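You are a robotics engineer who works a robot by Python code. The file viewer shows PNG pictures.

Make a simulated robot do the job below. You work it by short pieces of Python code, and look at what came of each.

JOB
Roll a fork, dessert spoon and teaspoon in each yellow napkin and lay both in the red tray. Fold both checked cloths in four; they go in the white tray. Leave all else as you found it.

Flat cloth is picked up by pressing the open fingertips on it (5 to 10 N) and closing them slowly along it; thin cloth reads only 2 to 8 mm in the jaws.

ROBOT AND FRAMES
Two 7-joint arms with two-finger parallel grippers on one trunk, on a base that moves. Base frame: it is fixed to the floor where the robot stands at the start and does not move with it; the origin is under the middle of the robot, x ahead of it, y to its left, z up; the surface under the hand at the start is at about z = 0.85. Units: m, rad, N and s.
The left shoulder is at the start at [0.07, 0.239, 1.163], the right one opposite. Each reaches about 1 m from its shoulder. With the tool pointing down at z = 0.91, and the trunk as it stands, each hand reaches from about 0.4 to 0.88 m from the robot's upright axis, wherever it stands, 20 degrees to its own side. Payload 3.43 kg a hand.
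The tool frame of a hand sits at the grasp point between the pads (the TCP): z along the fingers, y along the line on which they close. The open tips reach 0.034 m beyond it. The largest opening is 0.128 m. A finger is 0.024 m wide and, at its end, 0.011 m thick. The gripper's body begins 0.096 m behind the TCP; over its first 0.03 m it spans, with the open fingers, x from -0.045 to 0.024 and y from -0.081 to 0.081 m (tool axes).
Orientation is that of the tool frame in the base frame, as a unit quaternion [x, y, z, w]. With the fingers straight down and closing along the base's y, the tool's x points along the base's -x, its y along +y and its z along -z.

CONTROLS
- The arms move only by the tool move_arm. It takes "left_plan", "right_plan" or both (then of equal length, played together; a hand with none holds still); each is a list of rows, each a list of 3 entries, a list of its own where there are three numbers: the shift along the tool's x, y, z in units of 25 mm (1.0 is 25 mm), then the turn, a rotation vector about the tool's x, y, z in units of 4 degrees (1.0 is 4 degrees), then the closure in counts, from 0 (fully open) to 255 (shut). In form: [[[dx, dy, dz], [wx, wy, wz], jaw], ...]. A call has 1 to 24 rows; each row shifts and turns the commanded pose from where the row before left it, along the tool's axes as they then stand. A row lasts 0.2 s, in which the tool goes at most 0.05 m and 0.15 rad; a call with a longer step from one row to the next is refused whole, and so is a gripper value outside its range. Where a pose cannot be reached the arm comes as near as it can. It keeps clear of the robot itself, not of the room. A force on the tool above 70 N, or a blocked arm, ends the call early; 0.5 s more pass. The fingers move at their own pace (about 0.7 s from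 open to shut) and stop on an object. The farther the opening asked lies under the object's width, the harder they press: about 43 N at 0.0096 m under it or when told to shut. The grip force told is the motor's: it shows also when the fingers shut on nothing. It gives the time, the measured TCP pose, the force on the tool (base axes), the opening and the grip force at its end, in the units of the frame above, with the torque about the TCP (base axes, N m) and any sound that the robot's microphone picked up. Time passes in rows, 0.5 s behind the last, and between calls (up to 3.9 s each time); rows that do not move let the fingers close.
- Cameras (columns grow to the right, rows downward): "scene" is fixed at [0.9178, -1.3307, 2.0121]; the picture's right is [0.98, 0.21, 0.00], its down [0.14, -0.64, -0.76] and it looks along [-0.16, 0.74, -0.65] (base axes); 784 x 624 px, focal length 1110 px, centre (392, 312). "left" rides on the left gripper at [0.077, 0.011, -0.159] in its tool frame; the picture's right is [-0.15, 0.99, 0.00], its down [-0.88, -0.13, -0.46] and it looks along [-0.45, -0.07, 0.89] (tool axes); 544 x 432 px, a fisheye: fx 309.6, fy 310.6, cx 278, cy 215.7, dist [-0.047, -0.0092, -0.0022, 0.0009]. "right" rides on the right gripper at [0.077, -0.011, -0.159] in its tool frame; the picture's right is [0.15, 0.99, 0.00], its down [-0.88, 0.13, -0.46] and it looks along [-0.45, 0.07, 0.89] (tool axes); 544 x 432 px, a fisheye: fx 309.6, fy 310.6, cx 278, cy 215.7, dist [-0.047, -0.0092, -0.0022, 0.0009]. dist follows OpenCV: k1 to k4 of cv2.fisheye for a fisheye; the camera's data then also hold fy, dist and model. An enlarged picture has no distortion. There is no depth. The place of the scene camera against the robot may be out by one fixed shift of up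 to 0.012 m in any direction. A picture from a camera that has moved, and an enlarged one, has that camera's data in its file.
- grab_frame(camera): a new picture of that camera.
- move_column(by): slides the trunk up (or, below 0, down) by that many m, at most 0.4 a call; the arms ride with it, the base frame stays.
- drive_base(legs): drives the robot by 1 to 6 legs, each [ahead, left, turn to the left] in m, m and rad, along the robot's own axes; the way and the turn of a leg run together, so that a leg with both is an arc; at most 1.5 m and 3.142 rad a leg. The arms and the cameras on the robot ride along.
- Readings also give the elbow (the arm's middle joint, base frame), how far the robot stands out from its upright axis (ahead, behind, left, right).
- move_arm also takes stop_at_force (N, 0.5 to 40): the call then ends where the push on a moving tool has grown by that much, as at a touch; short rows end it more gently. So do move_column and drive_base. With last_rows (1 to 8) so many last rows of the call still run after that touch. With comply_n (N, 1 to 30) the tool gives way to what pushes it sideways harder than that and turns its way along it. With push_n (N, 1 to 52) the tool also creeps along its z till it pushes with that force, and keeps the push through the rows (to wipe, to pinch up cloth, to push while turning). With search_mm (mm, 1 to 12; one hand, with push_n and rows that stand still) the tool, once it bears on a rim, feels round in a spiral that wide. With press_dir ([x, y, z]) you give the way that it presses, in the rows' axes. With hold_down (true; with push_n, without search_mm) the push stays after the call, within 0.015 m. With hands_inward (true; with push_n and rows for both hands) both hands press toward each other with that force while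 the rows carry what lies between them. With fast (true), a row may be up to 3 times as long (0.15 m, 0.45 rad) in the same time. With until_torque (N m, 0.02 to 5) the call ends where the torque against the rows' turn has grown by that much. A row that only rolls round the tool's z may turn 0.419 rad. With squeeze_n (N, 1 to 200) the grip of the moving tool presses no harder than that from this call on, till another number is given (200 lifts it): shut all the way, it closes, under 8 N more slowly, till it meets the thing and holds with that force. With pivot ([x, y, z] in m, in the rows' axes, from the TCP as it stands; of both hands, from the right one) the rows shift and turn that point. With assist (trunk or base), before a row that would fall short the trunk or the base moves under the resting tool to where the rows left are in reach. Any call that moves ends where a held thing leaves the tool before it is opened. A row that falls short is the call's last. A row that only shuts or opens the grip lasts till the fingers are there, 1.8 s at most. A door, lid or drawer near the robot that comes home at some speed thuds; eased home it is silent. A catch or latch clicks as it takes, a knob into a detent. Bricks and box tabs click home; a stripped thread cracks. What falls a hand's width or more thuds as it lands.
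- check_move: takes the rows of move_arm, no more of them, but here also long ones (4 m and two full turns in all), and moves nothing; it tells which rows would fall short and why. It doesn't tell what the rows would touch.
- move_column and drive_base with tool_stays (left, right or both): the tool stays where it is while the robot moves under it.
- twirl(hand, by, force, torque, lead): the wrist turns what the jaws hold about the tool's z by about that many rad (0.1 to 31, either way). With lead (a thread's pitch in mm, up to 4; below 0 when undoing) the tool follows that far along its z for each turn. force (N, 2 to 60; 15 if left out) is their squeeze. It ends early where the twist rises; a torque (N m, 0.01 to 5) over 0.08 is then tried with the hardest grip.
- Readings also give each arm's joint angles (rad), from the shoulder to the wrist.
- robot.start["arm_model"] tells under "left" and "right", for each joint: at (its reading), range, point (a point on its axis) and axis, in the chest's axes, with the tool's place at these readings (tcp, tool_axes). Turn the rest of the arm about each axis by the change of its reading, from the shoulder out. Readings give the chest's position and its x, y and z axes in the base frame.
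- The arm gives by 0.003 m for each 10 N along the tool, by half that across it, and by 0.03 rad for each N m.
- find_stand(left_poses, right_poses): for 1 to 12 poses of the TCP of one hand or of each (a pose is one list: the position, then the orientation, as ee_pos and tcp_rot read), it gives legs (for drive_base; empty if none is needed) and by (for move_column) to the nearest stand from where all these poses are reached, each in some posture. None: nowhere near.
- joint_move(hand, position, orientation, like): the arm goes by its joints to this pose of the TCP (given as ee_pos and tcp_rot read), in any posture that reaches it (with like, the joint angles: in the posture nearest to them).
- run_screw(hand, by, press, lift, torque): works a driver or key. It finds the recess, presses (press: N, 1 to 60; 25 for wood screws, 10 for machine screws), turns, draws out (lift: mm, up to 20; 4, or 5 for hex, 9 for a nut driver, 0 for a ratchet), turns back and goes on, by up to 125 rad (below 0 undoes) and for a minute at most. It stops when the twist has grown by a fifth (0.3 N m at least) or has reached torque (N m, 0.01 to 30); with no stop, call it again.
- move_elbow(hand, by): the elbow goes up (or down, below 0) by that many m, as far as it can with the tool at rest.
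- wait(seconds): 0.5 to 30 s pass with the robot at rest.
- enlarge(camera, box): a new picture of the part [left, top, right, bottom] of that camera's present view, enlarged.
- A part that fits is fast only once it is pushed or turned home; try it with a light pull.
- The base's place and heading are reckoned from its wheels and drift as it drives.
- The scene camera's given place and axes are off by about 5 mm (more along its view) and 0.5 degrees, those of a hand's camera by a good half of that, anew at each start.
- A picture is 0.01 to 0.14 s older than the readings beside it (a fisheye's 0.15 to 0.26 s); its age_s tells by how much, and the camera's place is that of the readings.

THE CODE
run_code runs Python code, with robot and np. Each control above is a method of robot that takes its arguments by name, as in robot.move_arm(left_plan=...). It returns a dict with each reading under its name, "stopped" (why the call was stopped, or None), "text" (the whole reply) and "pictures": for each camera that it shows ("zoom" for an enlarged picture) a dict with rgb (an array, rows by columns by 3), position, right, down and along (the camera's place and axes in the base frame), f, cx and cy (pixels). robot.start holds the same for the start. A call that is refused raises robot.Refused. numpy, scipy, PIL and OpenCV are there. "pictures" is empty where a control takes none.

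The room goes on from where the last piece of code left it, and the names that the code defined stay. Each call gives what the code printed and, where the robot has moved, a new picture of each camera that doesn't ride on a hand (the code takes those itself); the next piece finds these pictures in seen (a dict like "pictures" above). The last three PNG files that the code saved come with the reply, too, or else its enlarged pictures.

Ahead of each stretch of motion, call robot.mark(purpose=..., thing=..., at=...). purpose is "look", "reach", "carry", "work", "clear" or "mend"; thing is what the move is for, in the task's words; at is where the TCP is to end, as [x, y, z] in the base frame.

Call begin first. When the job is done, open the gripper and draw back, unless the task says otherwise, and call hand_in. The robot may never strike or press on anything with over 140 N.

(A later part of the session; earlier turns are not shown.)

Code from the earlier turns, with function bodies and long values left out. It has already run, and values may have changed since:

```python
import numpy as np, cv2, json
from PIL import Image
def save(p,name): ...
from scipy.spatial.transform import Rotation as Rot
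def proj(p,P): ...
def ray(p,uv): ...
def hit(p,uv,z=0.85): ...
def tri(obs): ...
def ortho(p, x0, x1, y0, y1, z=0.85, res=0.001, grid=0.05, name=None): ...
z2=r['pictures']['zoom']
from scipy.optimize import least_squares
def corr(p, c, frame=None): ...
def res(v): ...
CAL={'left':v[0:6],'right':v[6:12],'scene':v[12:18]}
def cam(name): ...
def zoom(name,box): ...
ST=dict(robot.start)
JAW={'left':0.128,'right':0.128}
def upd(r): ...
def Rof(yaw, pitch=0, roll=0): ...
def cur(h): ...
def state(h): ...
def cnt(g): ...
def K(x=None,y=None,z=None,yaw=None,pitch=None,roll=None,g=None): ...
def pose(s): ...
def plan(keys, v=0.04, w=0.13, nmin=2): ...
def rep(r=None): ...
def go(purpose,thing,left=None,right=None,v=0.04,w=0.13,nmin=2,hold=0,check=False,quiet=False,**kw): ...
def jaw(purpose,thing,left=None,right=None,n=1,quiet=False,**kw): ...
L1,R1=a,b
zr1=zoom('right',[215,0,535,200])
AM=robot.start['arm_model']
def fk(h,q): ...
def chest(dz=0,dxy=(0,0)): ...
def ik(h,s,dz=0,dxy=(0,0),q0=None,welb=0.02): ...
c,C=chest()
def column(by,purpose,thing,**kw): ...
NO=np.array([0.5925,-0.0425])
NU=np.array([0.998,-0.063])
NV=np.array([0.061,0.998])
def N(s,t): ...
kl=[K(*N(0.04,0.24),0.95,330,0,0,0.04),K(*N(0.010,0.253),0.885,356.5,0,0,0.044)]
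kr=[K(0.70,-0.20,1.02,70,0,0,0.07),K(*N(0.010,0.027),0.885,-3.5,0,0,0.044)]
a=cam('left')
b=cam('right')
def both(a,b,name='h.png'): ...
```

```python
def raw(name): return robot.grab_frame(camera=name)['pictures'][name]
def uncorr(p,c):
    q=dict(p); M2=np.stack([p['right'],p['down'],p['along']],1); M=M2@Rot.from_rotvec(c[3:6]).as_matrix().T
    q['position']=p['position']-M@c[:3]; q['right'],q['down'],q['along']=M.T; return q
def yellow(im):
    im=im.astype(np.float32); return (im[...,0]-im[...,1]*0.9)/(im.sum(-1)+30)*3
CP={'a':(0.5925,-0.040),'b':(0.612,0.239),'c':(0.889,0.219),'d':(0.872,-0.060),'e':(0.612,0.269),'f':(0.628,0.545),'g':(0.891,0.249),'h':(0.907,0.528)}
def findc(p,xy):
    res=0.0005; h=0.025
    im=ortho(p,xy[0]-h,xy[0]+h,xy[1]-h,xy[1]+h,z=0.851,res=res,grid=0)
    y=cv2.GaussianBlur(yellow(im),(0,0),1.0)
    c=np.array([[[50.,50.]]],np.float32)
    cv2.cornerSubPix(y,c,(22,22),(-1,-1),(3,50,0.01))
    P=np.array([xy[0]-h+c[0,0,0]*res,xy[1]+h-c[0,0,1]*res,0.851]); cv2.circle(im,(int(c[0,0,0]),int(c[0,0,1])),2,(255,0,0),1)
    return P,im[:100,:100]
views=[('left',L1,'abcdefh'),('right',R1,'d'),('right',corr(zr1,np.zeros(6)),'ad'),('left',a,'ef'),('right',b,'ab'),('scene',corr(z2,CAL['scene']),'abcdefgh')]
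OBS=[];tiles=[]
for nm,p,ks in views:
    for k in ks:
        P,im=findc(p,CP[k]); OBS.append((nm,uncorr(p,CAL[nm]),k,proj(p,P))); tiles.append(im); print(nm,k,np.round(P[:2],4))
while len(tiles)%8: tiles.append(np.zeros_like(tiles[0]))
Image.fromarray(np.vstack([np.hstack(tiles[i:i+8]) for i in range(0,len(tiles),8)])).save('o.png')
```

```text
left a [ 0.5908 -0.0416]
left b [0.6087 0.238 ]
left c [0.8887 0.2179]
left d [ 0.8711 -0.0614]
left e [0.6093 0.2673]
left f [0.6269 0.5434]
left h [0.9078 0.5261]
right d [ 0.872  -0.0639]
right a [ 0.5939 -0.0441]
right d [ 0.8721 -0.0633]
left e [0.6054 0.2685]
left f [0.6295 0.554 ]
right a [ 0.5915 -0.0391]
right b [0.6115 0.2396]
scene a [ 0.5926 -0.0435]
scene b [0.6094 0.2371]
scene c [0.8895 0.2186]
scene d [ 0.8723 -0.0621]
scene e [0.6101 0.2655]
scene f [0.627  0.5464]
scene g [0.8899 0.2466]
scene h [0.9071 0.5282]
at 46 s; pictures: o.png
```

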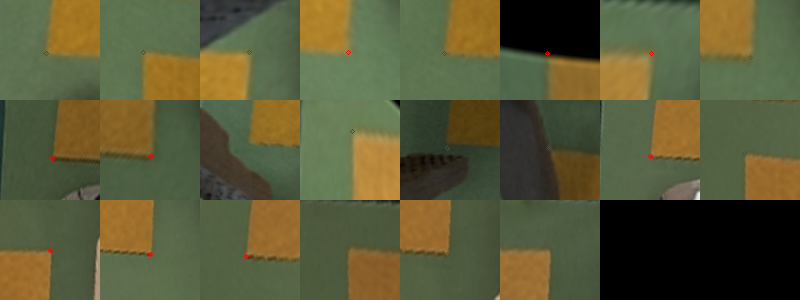

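```python
O2=[o for i,o in enumerate(OBS) if i not in(5,10,12,13)]
for nm,p,k,xy in(('left',a,'e',(0.612,0.272)),('left',a,'b',(0.616,0.242)),('right',b,'a',(0.591,-0.0365))):
    O2.append((nm,uncorr(p,CAL[nm]),k,proj(p,np.array([*xy,0.852 if k!='e' else 0.851]))))
ks=list('abcdefgh'); idx={'left':0,'right':6,'scene':12}
def res2(v):
    out=[]
    for nm,p,k,uv in O2:
        i=ks.index(k); pp=corr(p,v[idx[nm]:idx[nm]+6]); out+=list((hit(pp,uv,v[18])[:2]-v[19+2*i:21+2*i])/(0.002 if k in 'fh' else 0.001))
    out+=list(v[0:3]/0.002)+list(v[3:6]/0.004)+list(v[6:9]/0.002)+list(v[9:12]/0.004)+list((v[12:15]-CAL['scene'][:3])/0.005)+list((v[15:18]-CAL['scene'][3:])/0.004)+[(v[18]-0.852)/0.002]
    return np.array(out)
s=least_squares(res2,np.r_[CAL['left'],CAL['right'],CAL['scene'],0.852,np.array([CP[k] for k in ks]).ravel()]); v=s.x
print(np.round(v[:18].reshape(3,6),4),v[18]); print(np.round(s.fun,1)); print(np.round(v[19:].reshape(-1,2),4))
CAL={'left':v[0:6],'right':v[6:12],'scene':v[12:18]}; CP={k:v[19+2*i:21+2*i] for i,k in enumerate(ks)}
```

```text
[[ 0.0009  0.0002  0.0005  0.0022  0.0007  0.0002]
 [ 0.002   0.0007 -0.0006 -0.002   0.0021  0.0058]
 [-0.01    0.0086 -0.0059 -0.007  -0.0007  0.0058]] 0.8514076346869541
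[ 0.2  0.1 -0.9 -0.2  0.2 -0.3  0.4  0.2  0.5  0.1  0.5 -0.1 -0.5 -0.3
  0.1 -0.2 -0.4  0.4 -0.3  0.1  0.4 -0.3 -1.   0.5 -0.2  0.3  0.4 -0.3
  0.5 -0.3  0.3 -0.1  0.  -0.  -0.5  0.1 -1.   0.3  1.9 -0.3 -0.7  0.4
  0.4  0.1  0.3  0.6  0.2  0.1  1.   0.4 -0.3 -0.5  0.5  1.5 -0.2 -0.5
  0.3  0.1  0.3  1.  -0.3]
[[ 0.5925 -0.0391]
 [ 0.6118  0.2408]
 [ 0.8911  0.2206]
 [ 0.8723 -0.0594]
 [ 0.611   0.27  ]
 [ 0.6289  0.5506]
 [ 0.8914  0.2489]
 [ 0.9106  0.5302]]
at 46 s; pictures: none, as the robot has not moved
```

```python
NO=np.array([0.5925,-0.039]); NU=np.array([0.9973,-0.0725]); NV=np.array([0.0688,0.9976])
def pinch(thing,shift,push=7,nstill=6,step=0.005,**kw):
    # shift: {hand: base-frame xy shift of the hand made while the jaws close}
    pl={}; n=max(int(np.ceil((JAW[h]-0.013)/step)) for h in shift)
    for h,d in shift.items():
        p,R=cur(h); g0=JAW[h]; d=R.T@np.array([d[0],d[1],0.])/0.025
        rows=[[[0,0,0],[0,0,0],round(cnt(g0))]]*nstill
        gs=np.linspace(g0,0.013,n+1)[1:]; f=(g0-0.013)/n/(g0-0.004)
        rows=rows+[[list(map(float,d*f)),[0,0,0],round(cnt(g))] for g in gs]
        rows+=[[list(map(float,d*(1-f*n))),[0,0,0],255],[[0,0,0],[0,0,0],255],[[0,0,0],[0,0,0],255]]
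        pl[h+'_plan']=rows; JAW[h]=0.0; h0=h
    robot.mark(purpose='reach',thing=thing,at=[float(x) for x in cur(h0)[0]+[shift[h0][0],shift[h0][1],0]])
    r=upd(robot.move_arm(**pl,push_n=push,**kw)); rep(r); return r
go('reach','yellow napkin',left=[K(*N(0.011,0.254),0.857,356,0,0,0.044)],right=[K(*N(0.011,0.026),0.857,-4,0,0,0.044)],v=0.015,quiet=True)
pinch('yellow napkin',{'left':-0.018*NV,'right':0.018*NV},squeeze_n=200)
a=cam('left'); b=cam('right'); both(a,b)
both(zoom('left',[190,70,370,250]),zoom('right',[190,70,370,250]),'hz.png')
```

```text
left joints allow a turn about the tool's z of: [4.189, -1.92] | right joints allow a turn about the tool's z of: [0.873, -5.061]
l tip [0.62   0.1962 0.8511] ypr [3.559e+02 5.000e-01 1.000e-01] gap 0.002 gF 43.1 F [0.0, 1.8, 6.1] elb [0.479, 0.486, 1.224] q [ 1.3   1.22 -1.81  2.38 -2.02  1.31  1.16]
r tip [0.607  0.0034 0.8512] ypr [-4.4 -0.  -0.2] gap 0.007 gF 17.7 F [-0.5, -2.2, 5.9] elb [0.735, -0.287, 1.239] q [ 1.5  -0.15 -1.96  1.89 -1.76  1.24  2.17]
at 51 s; pictures: scene, h.png, hz.png
```

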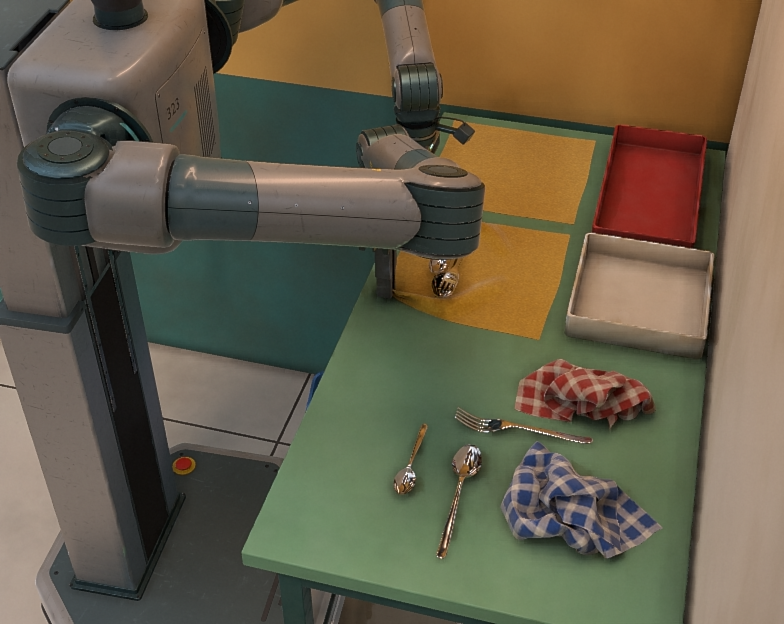

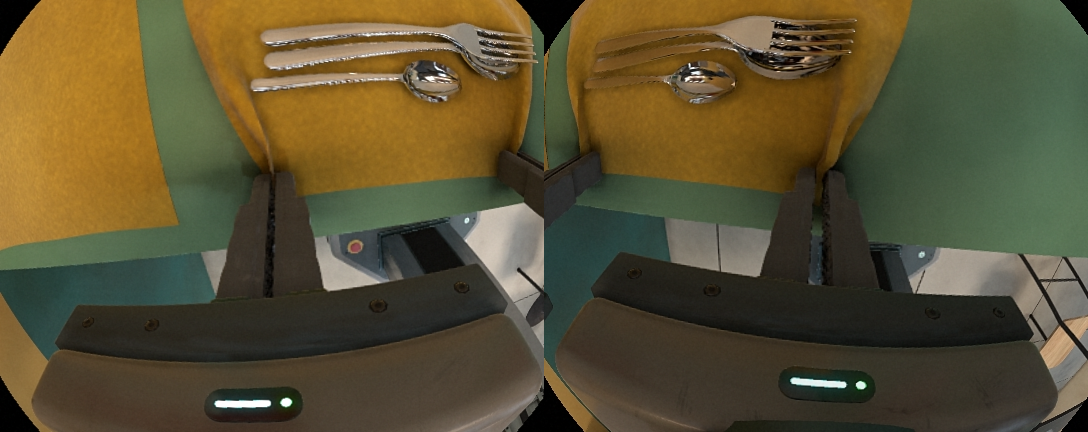

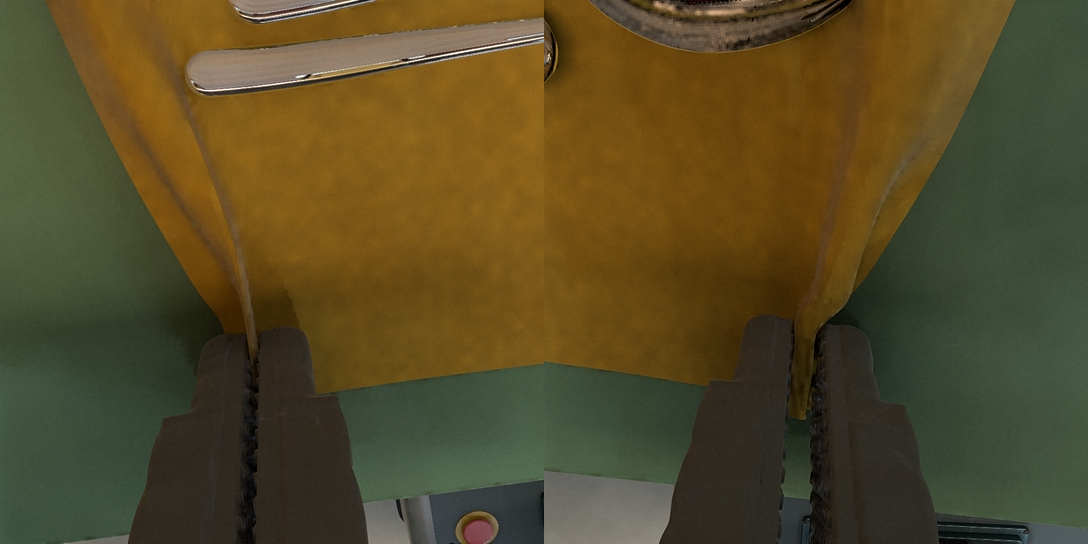

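```python
def two(pts,tl,tr,g=None):
    return dict(left=[K(*N(s,tl),z,356,p,0,g) for s,z,p in pts],right=[K(*N(s,tr),z,-4,p,0,g) for s,z,p in pts])
kk=two([(0.02,0.878,-5),(0.06,0.906,-20),(0.112,0.905,-35)],0.235,0.044)
go('work','yellow napkin',**kk,check=True)
go('work','yellow napkin',**kk,v=0.018,w=0.08)
a=cam('left'); b=cam('right'); both(a,b)
save(zoom('scene',[350,190,600,370]),'z.png')
```

```text
6 rows; every row is in reach
left joints allow a turn about the tool's z of: [3.665, -2.443] | right joints allow a turn about the tool's z of: [2.094, -4.363]
l tip [0.7204 0.1868 0.9026] ypr [356.3 -35.1  -0. ] gap 0.002 gF 42.8 F [0.3, -0.5, -1.6] elb [0.621, 0.39, 1.227] q [ 1.42  0.83 -1.76  1.6  -1.26  1.72  0.69]
r tip [ 0.7064 -0.0025  0.903 ] ypr [ -3.7 -34.9  -0. ] gap 0.0069 gF 17.5 F [-1.7, 0.9, -0.1] elb [0.734, -0.313, 1.197] q [ 1.39 -0.09 -1.72  1.17 -1.11  1.56  1.3 ]
at 54 s; pictures: scene, h.png, z.png
```

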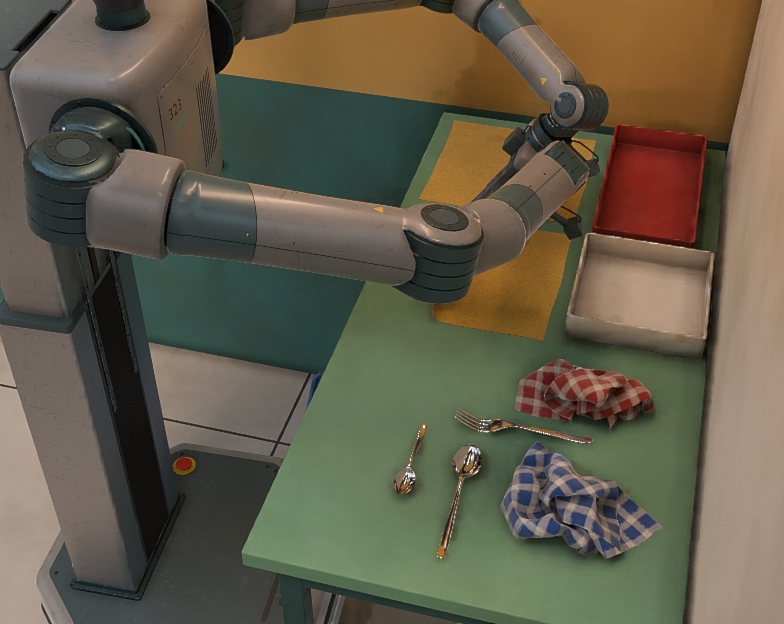

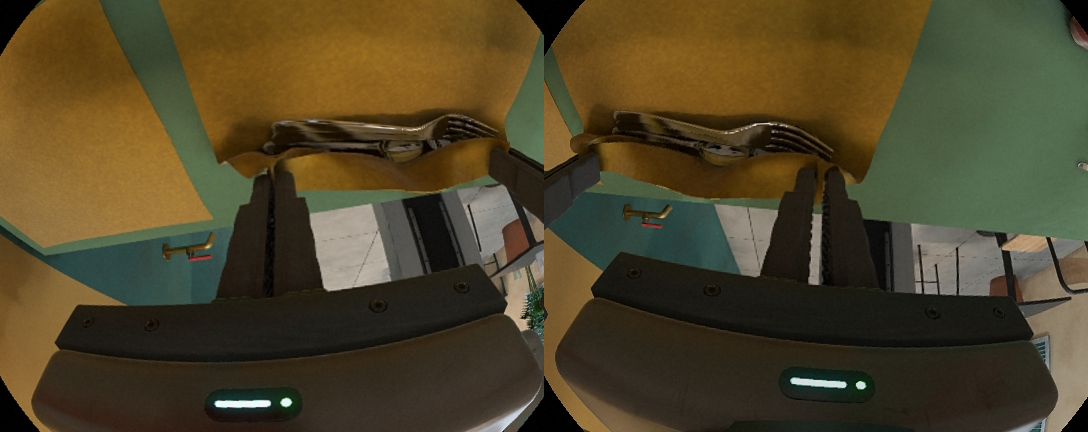

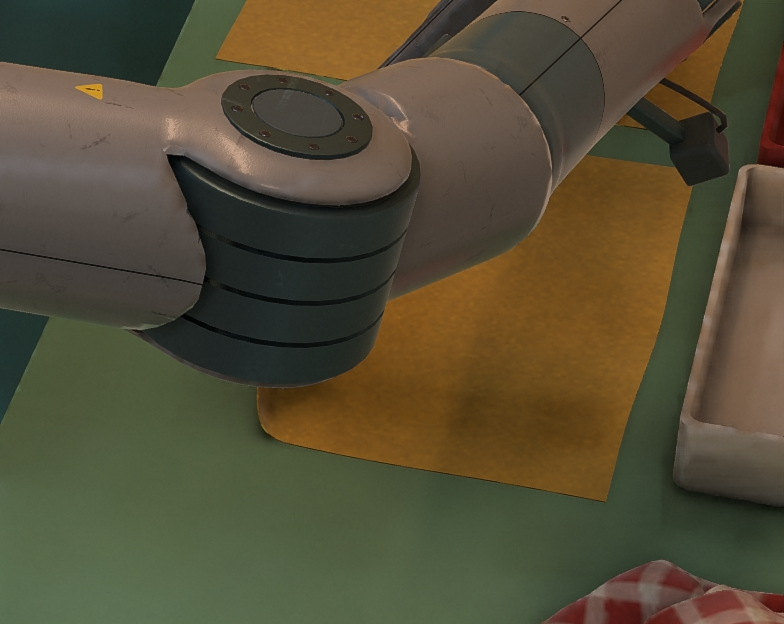

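```python
kk=two([(0.135,0.897,-41),(0.152,0.877,-45)],0.236,0.043)
go('work','yellow napkin',**kk,check=True)
go('work','yellow napkin',**kk,v=0.012,w=0.08)
a=cam('left'); b=cam('right'); both(a,b)
both(zoom('left',[190,60,544,260]),zoom('right',[0,60,370,260]),'hz.png')
```

```text
2 rows; every row is in reach
left joints allow a turn about the tool's z of: [3.491, -2.793] | right joints allow a turn about the tool's z of: [2.094, -3.84]
l tip [0.7605 0.1855 0.8766] ypr [ 3.56e+02 -4.50e+01 -2.00e-01] gap 0.002 gF 43.1 F [0.8, -0.5, -1.5] elb [0.669, 0.324, 1.206] q [ 1.4   0.63 -1.85  1.19 -1.16  1.83  0.47]
r tip [ 0.7481 -0.0065  0.8764] ypr [ -4.2 -45.1  -0.1] gap 0.0069 gF 17.6 F [-1.5, 0.6, 1.0] elb [0.705, -0.239, 1.163] q [ 1.29 -0.26 -1.73  0.58 -1.05  1.81  0.95]
at 56 s; pictures: scene, h.png, hz.png
```

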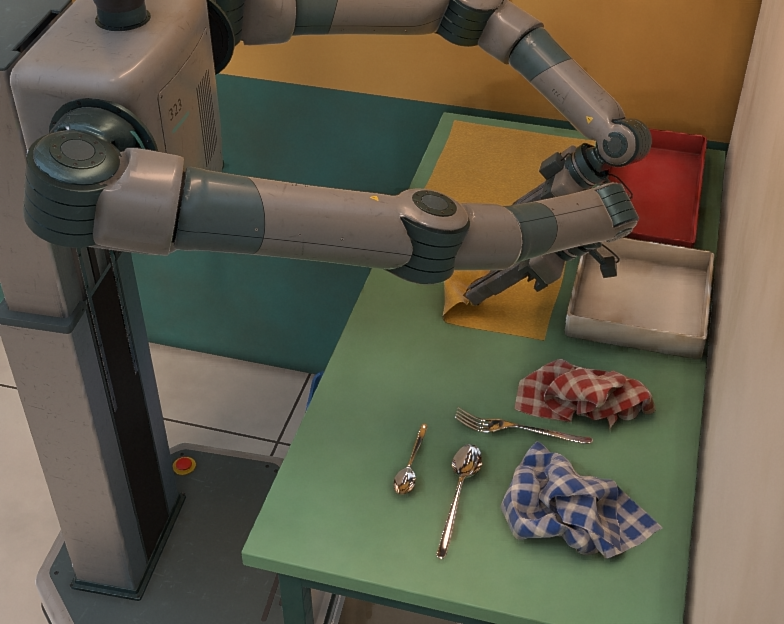

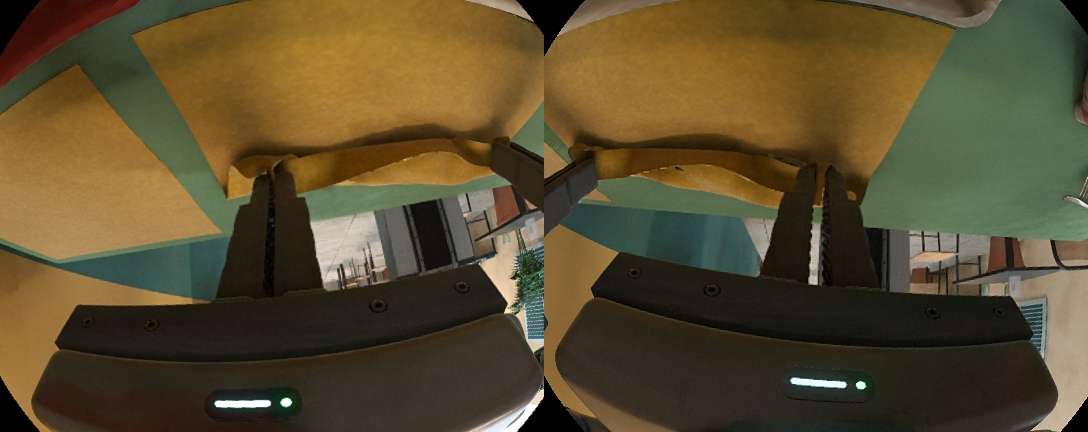

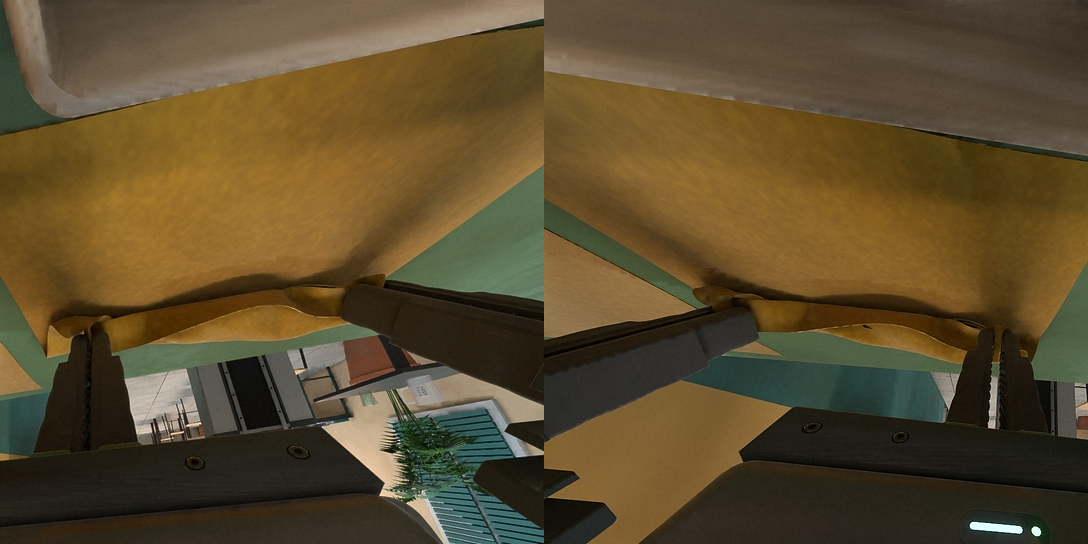

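```python
go('clear','yellow napkin',**two([(0.154,0.872,-45)],0.238,0.041,g=0.03),nmin=4,quiet=True)
go('reach','yellow napkin',left=[K(*N(0.19,0.243),0.888,356,-35,0,0.04),K(*N(0.245,0.254),0.915,356,-5,0,0.044)],right=[K(*N(0.19,0.036),0.888,-4,-35,0,0.04),K(*N(0.245,0.026),0.915,-4,-5,0,0.044)],v=0.025,w=0.1)
a=cam('left'); b=cam('right'); both(a,b)
save(zoom('scene',[350,190,600,370]),'z.png')
```

```text
left joints allow a turn about the tool's z of: [3.665, -2.269] | right joints allow a turn about the tool's z of: [1.92, -4.363]
l tip [0.8547 0.1955 0.9146] ypr [ 3.559e+02 -5.200e+00  1.000e-01] gap 0.0419 gF 0.0 F [-0.5, 0.1, -0.1] elb [0.617, 0.398, 1.268] q [ 1.55  0.85 -1.79  1.63 -1.54  1.4   0.69]
r tip [ 0.838  -0.0314  0.9149] ypr [-4.  -5.2  0.2] gap 0.0442 gF 0.1 F [-0.9, 0.4, 0.3] elb [0.746, -0.343, 1.268] q [ 1.56 -0.02 -1.83  1.31 -1.43  1.34  1.37]
at 60 s; pictures: scene, h.png, z.png
```

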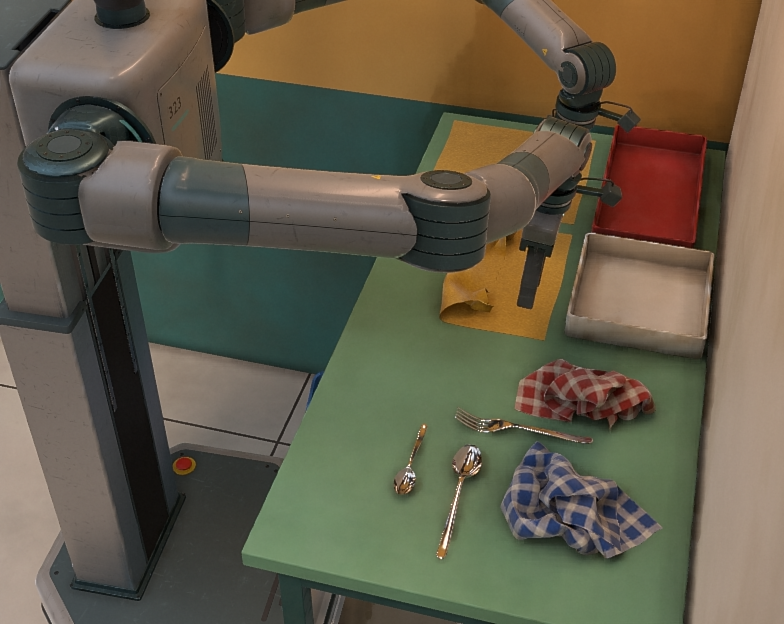

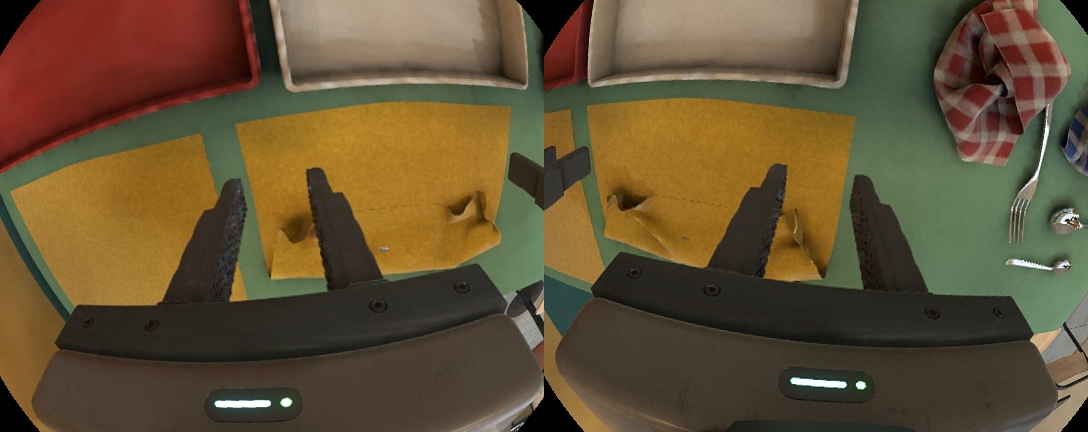

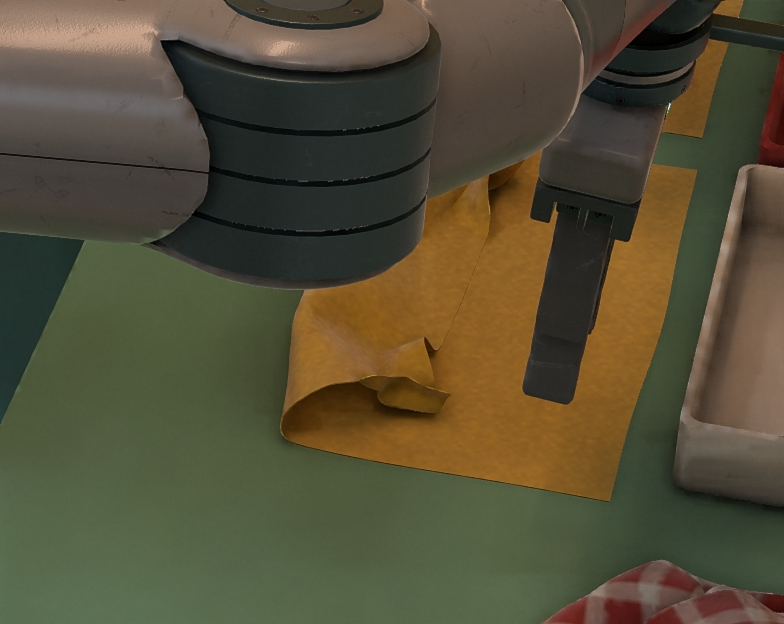

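```python
i1=ortho(a,0.62,0.95,-0.09,0.28,z=0.853,res=0.0007,grid=0.02,name='o.png')
i2=ortho(b,0.62,0.95,-0.09,0.28,z=0.853,res=0.0007,grid=0.02,name='o2.png')
Image.fromarray(np.hstack([np.array(Image.open('o.png')),np.array(Image.open('o2.png'))])).save('o.png')
both(zoom('left',[260,150,520,300]),zoom('right',[40,150,300,300]),'hz.png')
import os; os.remove('o2.png')
```

```text
at 60 s; pictures: o.png, hz.png
```

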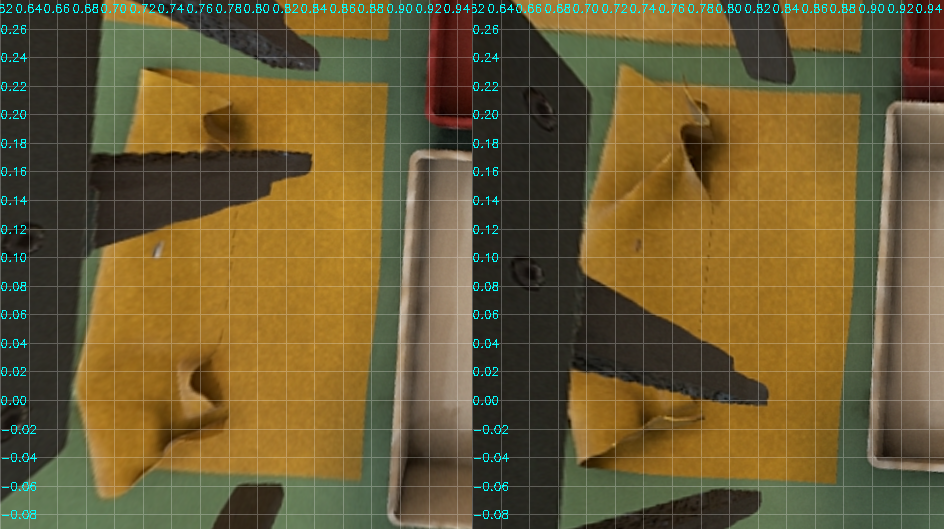

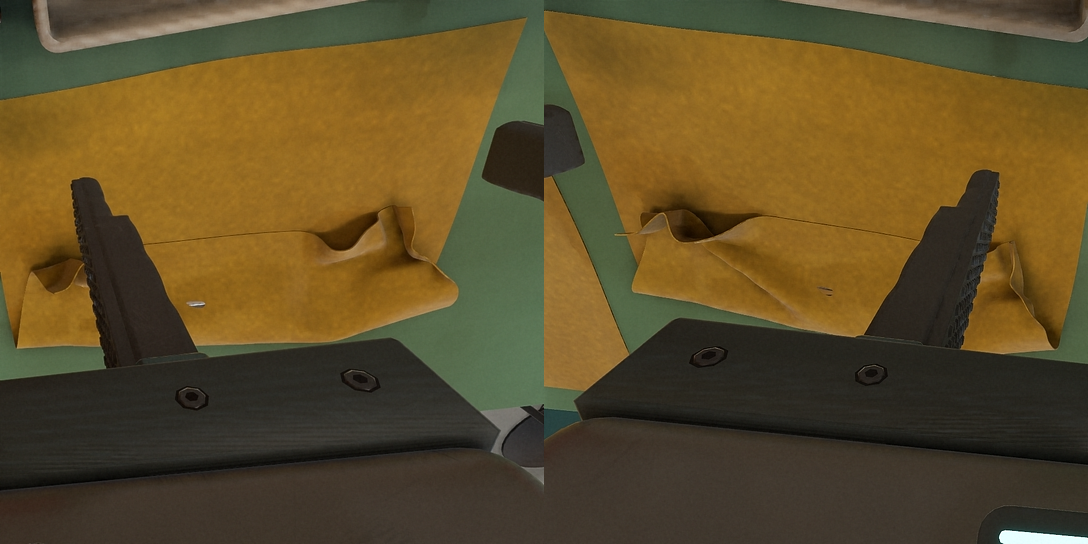

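```python
go('reach','yellow napkin',left=[K(0.877,0.202,0.885,356,0,0,0.034),K(0.878,0.201,0.857)],right=[K(0.861,-0.037,0.885,-4,0,0,0.034),K(0.862,-0.037,0.857)],v=0.02,quiet=True)
pinch('yellow napkin',{'left':-0.013*NV,'right':0.013*NV},nstill=5)
a=cam('left'); b=cam('right'); both(a,b)
both(zoom('left',[190,100,370,280]),zoom('right',[190,100,370,280]),'hz.png')
```

```text
left joints allow a turn about the tool's z of: [3.665, -2.269] | right joints allow a turn about the tool's z of: [1.571, -4.363]
l tip [0.8769 0.1894 0.851 ] ypr [ 3.56e+02  2.00e-01 -1.00e-01] gap 0.0015 gF 43.0 F [-0.5, 2.1, 7.5] elb [0.622, 0.389, 1.233] q [ 1.44  0.82 -1.8   1.58 -1.67  1.24  0.71]
r tip [ 0.8629 -0.0244  0.8512] ypr [-3.8  0.3 -0.2] gap 0.0071 gF 15.4 F [0.2, -2.5, 6.0] elb [0.74, -0.323, 1.232] q [ 1.48 -0.06 -1.9   1.22 -1.56  1.24  1.37]
at 65 s; pictures: scene, h.png, hz.png
```

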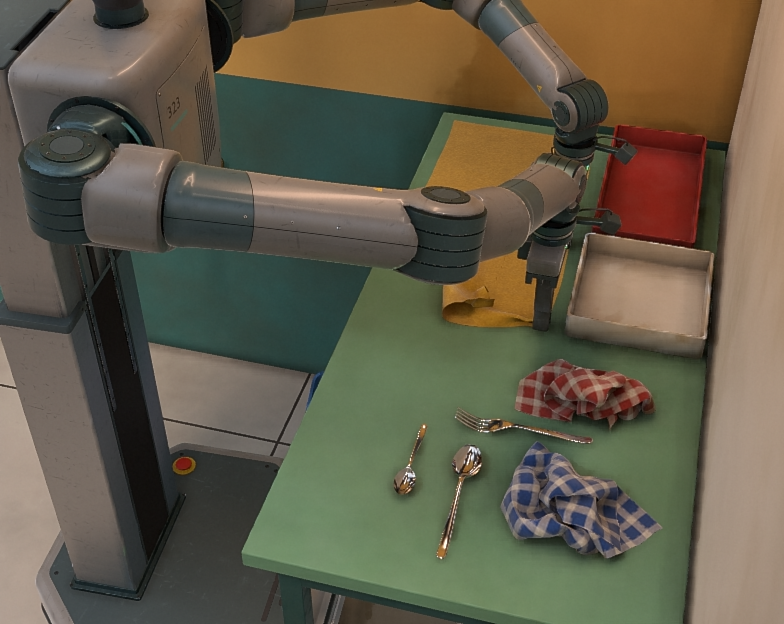

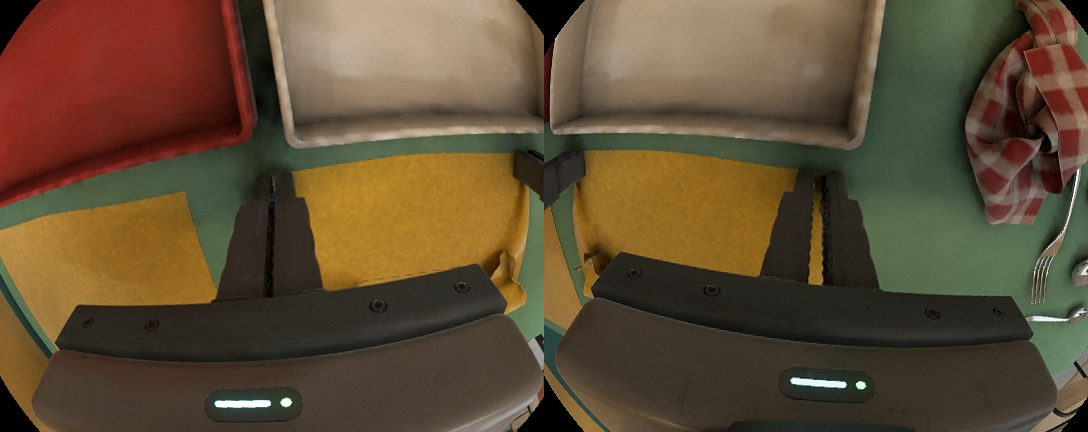

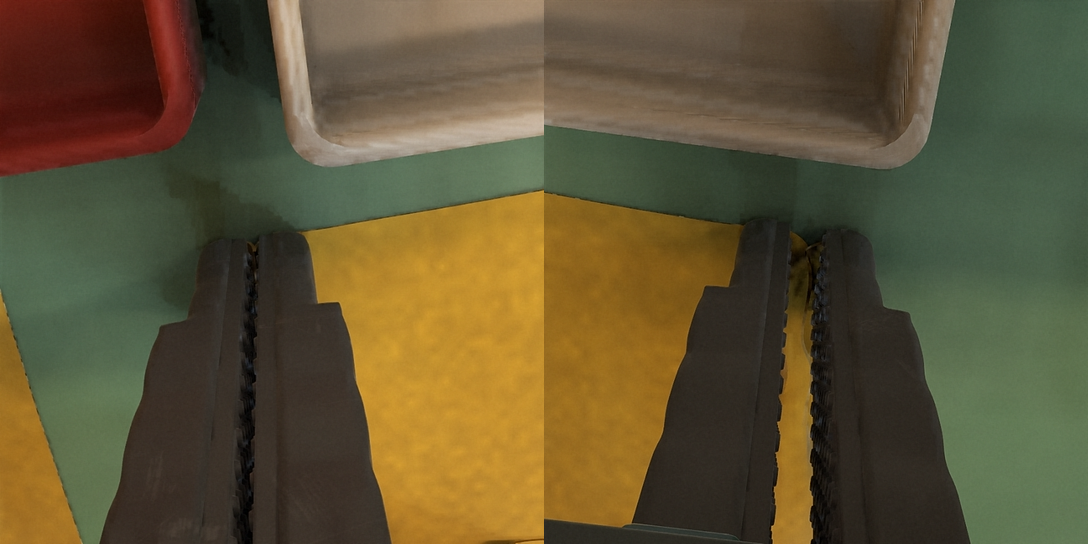

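```python
kk=two([(0.252,0.895,2),(0.212,0.940,6),(0.148,0.960,10),(0.088,0.945,14),(0.06,0.91,16)],0.247,0.033)
go('work','yellow napkin',**kk,check=True)
go('work','yellow napkin',**kk,v=0.022,w=0.08)
a=cam('left'); b=cam('right'); both(a,b)
save(zoom('scene',[350,190,600,370]),'z.png')
```

```text
9 rows; every row is in reach
left joints allow a turn about the tool's z of: [4.363, -1.745] | right joints allow a turn about the tool's z of: [1.047, -3.665]
l tip [0.6695 0.2017 0.9076] ypr [356.1  15.6   0. ] gap 0.0015 gF 43.9 F [0.2, 0.8, 0.6] elb [0.457, 0.498, 1.252] q [ 1.46  1.29 -1.87  2.49 -2.19  1.28  1.24]
r tip [ 0.6544 -0.0089  0.9071] ypr [-4.3 15.6 -0. ] gap 0.0071 gF 15.3 F [0.9, -0.3, 0.5] elb [0.734, -0.28, 1.301] q [ 1.66 -0.17 -1.96  2.02 -1.9   1.35  2.35]
at 68 s; pictures: scene, h.png, z.png
```

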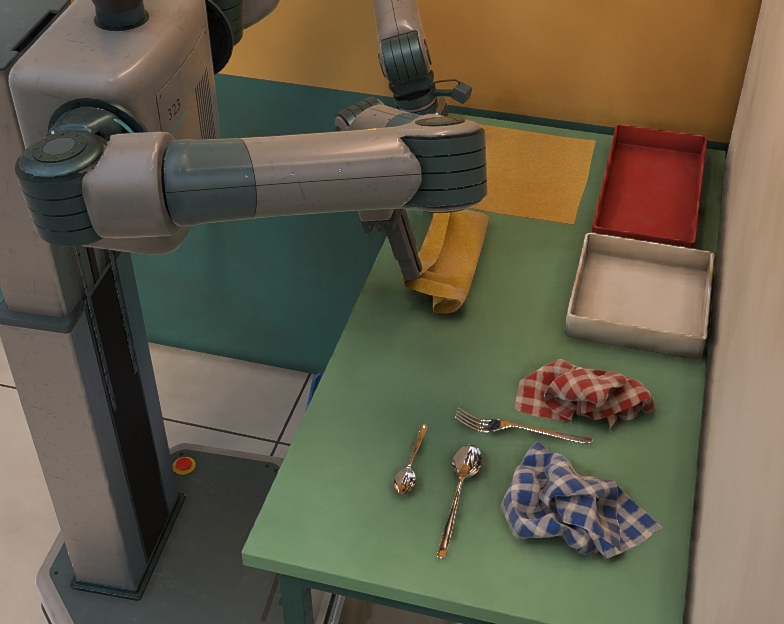

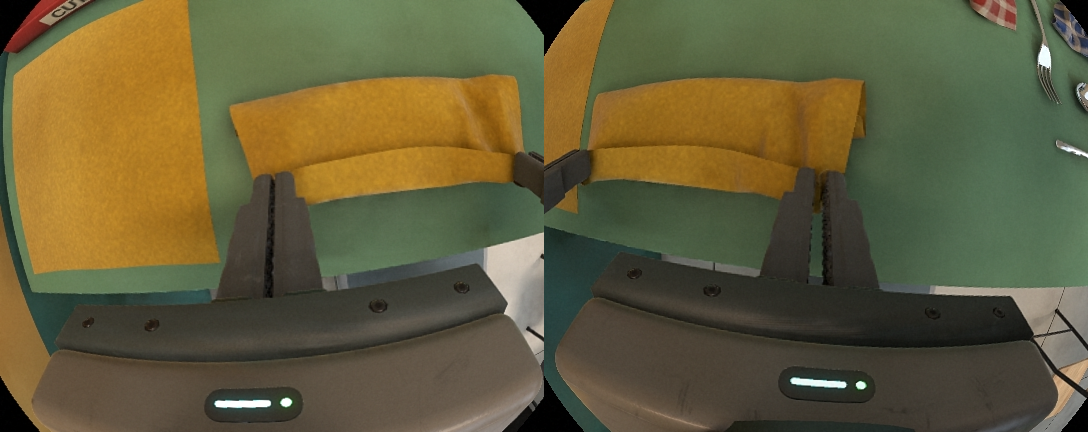

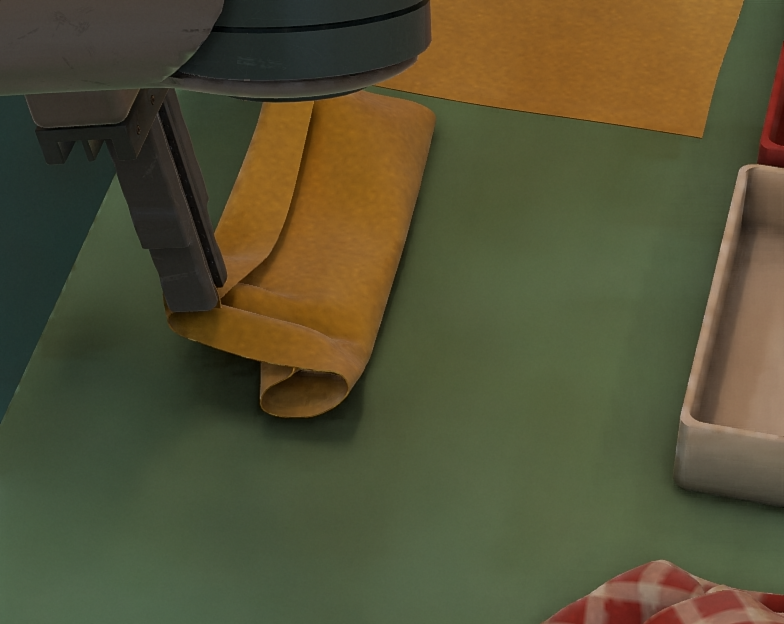

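```python
go('work','yellow napkin',**two([(0.05,0.888,14),(0.048,0.872,14)],0.247,0.033),v=0.012,w=0.08,quiet=True)
go('clear','yellow napkin',**two([(0.047,0.871,14)],0.248,0.032,g=0.024),nmin=3,quiet=True)
go('clear','yellow napkin',**two([(0.02,0.873,6),(0.012,0.90,0)],0.249,0.031,g=0.03),v=0.015,w=0.08)
a=cam('left'); b=cam('right'); both(a,b)
save(zoom('scene',[350,190,600,370]),'z.png')
```

```text
left joints allow a turn about the tool's z of: [4.189, -1.92] | right joints allow a turn about the tool's z of: [0.873, -5.061]
l tip [0.622  0.208  0.8993] ypr [ 3.56e+02  2.00e-01 -0.00e+00] gap 0.0295 gF 0.1 F [0.1, 0.4, -0.1] elb [0.464, 0.495, 1.255] q [ 1.47  1.27 -1.84  2.42 -1.89  1.35  1.11]
r tip [ 0.6068 -0.0093  0.9002] ypr [-3.9  0.1  0.1] gap 0.0293 gF 0.1 F [-0.2, -0.2, 0.5] elb [0.74, -0.303, 1.278] q [ 1.59 -0.11 -1.9   1.98 -1.69  1.26  2.18]
at 72 s; pictures: scene, h.png, z.png
```

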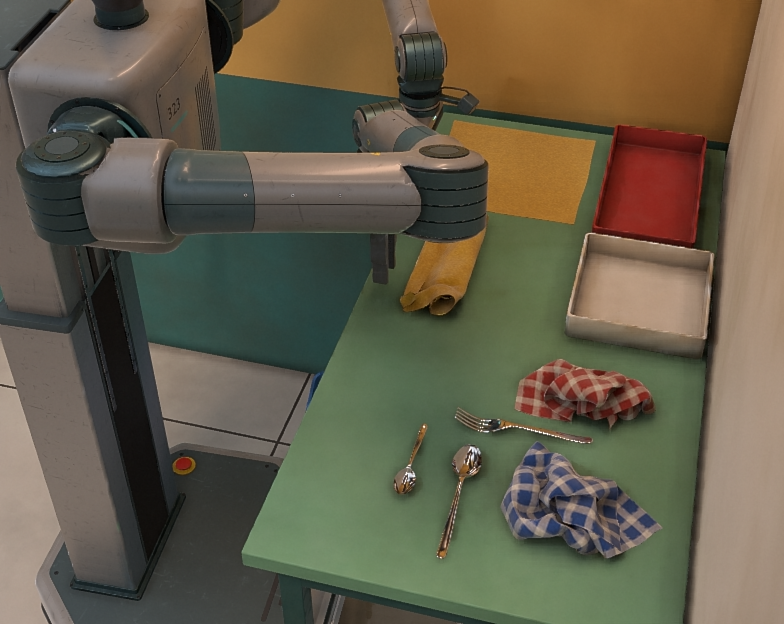

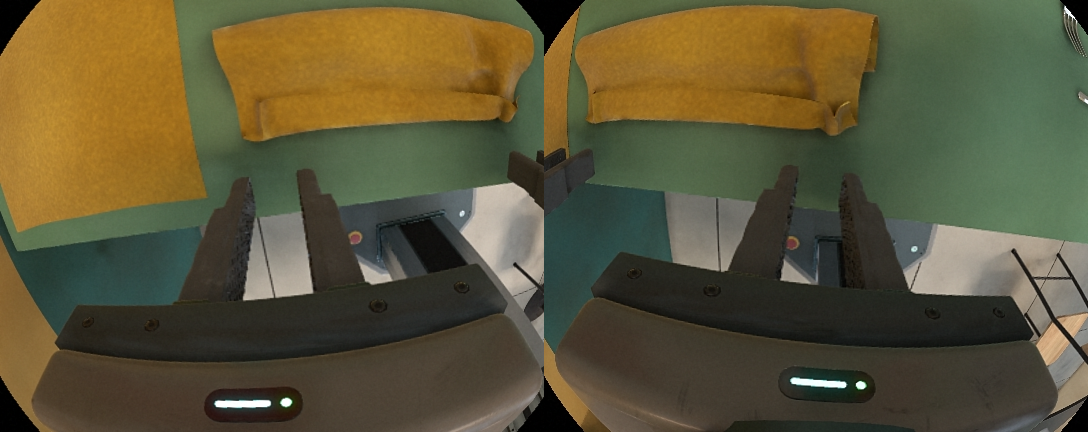

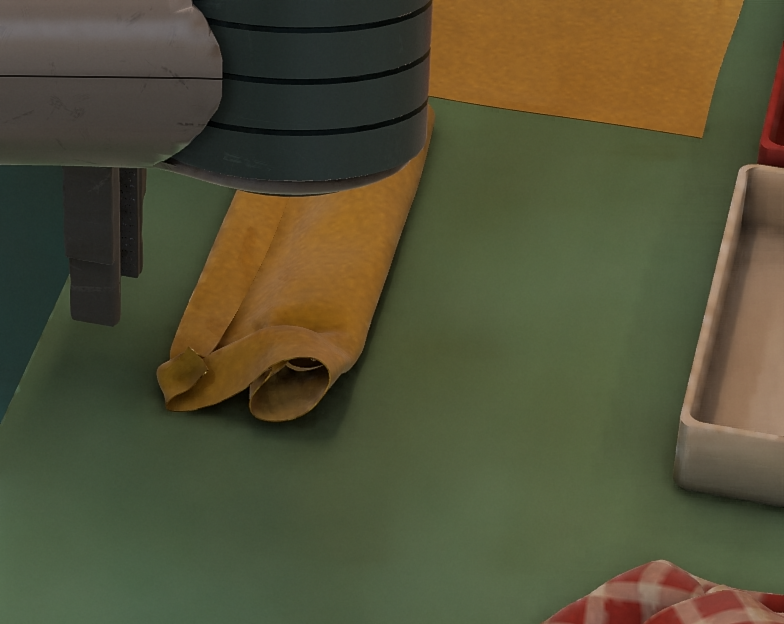

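```python
Z2=corr(z2,CAL['scene'])
# tray rim corners in the enlarged start picture, and the same ones in the left hand view after the drive
L1c=corr(uncorr(L1,np.array([-0.0006,-0.0015,0.0003,0.0025,-0.0015,-0.0024])),CAL['left'])
print('white near-right',tri([(Z2,(440,472)),(L1c,(211,281))])); print('white near-left',tri([(Z2,(477,309)),(L1c,(364,272))])); print('red near-right',tri([(Z2,(488,293)),(L1c,(370,283))]))
for zr_ in(0.895,0.90):
    print(zr_,'red',[np.round(hit(Z2,u,zr_)[:2],3) for u in[(488,294),(535,91),(718,115),(694,329)]],'white',[np.round(hit(Z2,u,zr_)[:2],3) for u in[(438,474),(476,308),(732,347),(715,521)]])
print('floor red',[np.round(hit(Z2,u,0.854)[:2],3) for u in[(536,128),(706,151)]],'white base',[np.round(hit(Z2,u,0.851)[:2],3) for u in[(432,513),(710,561)]])
print('table back',[np.round(hit(Z2,u,0.851)[:2],3) for u in[(755,143),(712,620),(190,66)]])
i1=ortho(a,0.60,0.80,-0.09,0.28,z=0.86,res=0.0007,grid=0.02,name='o.png')
i2=ortho(b,0.60,0.80,-0.09,0.28,z=0.86,res=0.0007,grid=0.02,name='o2.png')
Image.fromarray(np.hstack([np.array(Image.open('o.png')),np.array(Image.open('o2.png'))])).save('o.png'); os.remove('o2.png')
save(zoom('scene',[380,240,510,344]),'z.png')
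```

```text
white near-right (array([ 0.90382817, -0.04295539,  0.89398708]), [np.float64(0.0013874913913520465), np.float64(0.001387491391351731)])
white near-left (array([0.91696533, 0.17234259, 0.8928313 ]), [np.float64(0.0006407196944903172), np.float64(0.0006407196944905803)])
red near-right (array([0.92472029, 0.17712118, 0.90801951]), [np.float64(0.0017656811547846014), np.float64(0.0017656811547847413)])
0.895 red [array([0.924, 0.191]), array([0.944, 0.521]), array([1.112, 0.513]), array([1.092, 0.177])] white [array([ 0.904, -0.045]), array([0.916, 0.17 ]), array([1.122, 0.159]), array([ 1.109, -0.057])]
0.9 red [array([0.924, 0.184]), array([0.944, 0.513]), array([1.111, 0.505]), array([1.091, 0.17 ])] white [array([ 0.904, -0.051]), array([0.916, 0.163]), array([1.121, 0.152]), array([ 1.108, -0.063])]
floor red [array([0.95 , 0.523]), array([1.108, 0.515])] white base [array([ 0.903, -0.041]), array([ 1.113, -0.053])]
table back [array([1.154, 0.543]), array([ 1.114, -0.116]), array([0.606, 0.574])]
at 72 s; pictures: o.png, z.png
```

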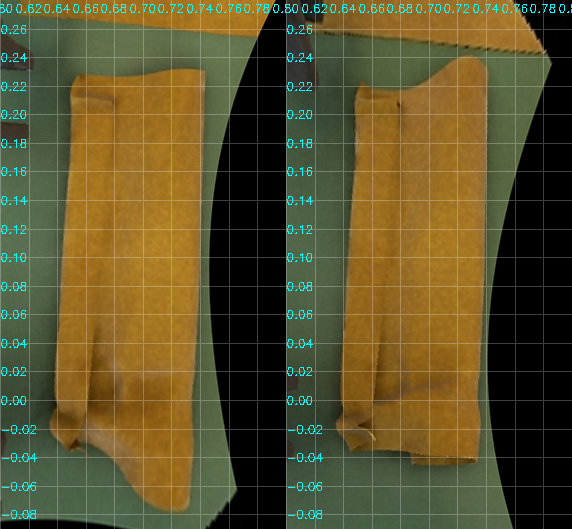

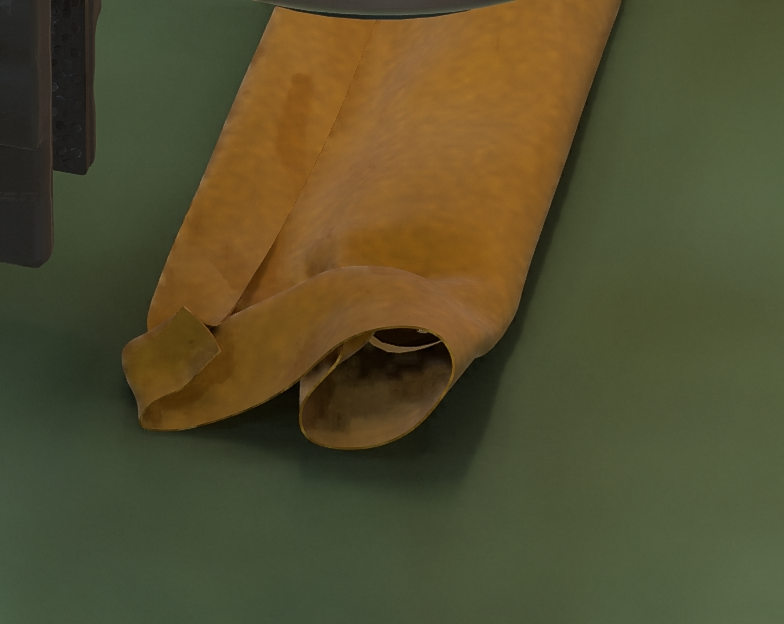

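```python
kl=[K(0.66,0.17,0.935,325,0,0,0.05),K(0.712,0.105,0.925,275,0,0,0.066),K(0.715,0.10,0.90,267.5,0,0,0.066)]
kr=[K(0.615,-0.13,0.94,-10,0,0,0.034),K(0.63,-0.29,0.96,-35),K(0.64,-0.33,0.96,-45)]
go('reach','yellow napkin',left=kl,right=kr,check=True)
go('reach','yellow napkin',left=kl,right=kr)
a=cam('left'); save(a,'l.png')
ortho(a,0.60,0.80,-0.06,0.2,z=0.862,res=0.0005,grid=0.02,name='o.png')
```

```text
14 rows; every row is in reach
left joints allow a turn about the tool's z of: [2.793, -3.316] | right joints allow a turn about the tool's z of: [0.524, -5.585]
l tip [0.7152 0.0998 0.8994] ypr [267.7  -0.4   0.3] gap 0.0636 gF 0.0 F [-0.3, 0.1, 0.5] elb [0.607, 0.407, 1.261] q [ 1.54  0.88 -1.87  2.2  -1.78  1.33 -0.27]
r tip [ 0.6398 -0.3307  0.9604] ypr [-45.   -0.1   0. ] gap 0.0351 gF 0.2 F [0.5, -0.2, 0.3] elb [0.649, -0.655, 1.33] q [ 1.76  0.76 -1.98  2.47 -1.71  1.29  2.5 ]
at 76 s; pictures: scene, l.png, o.png
```

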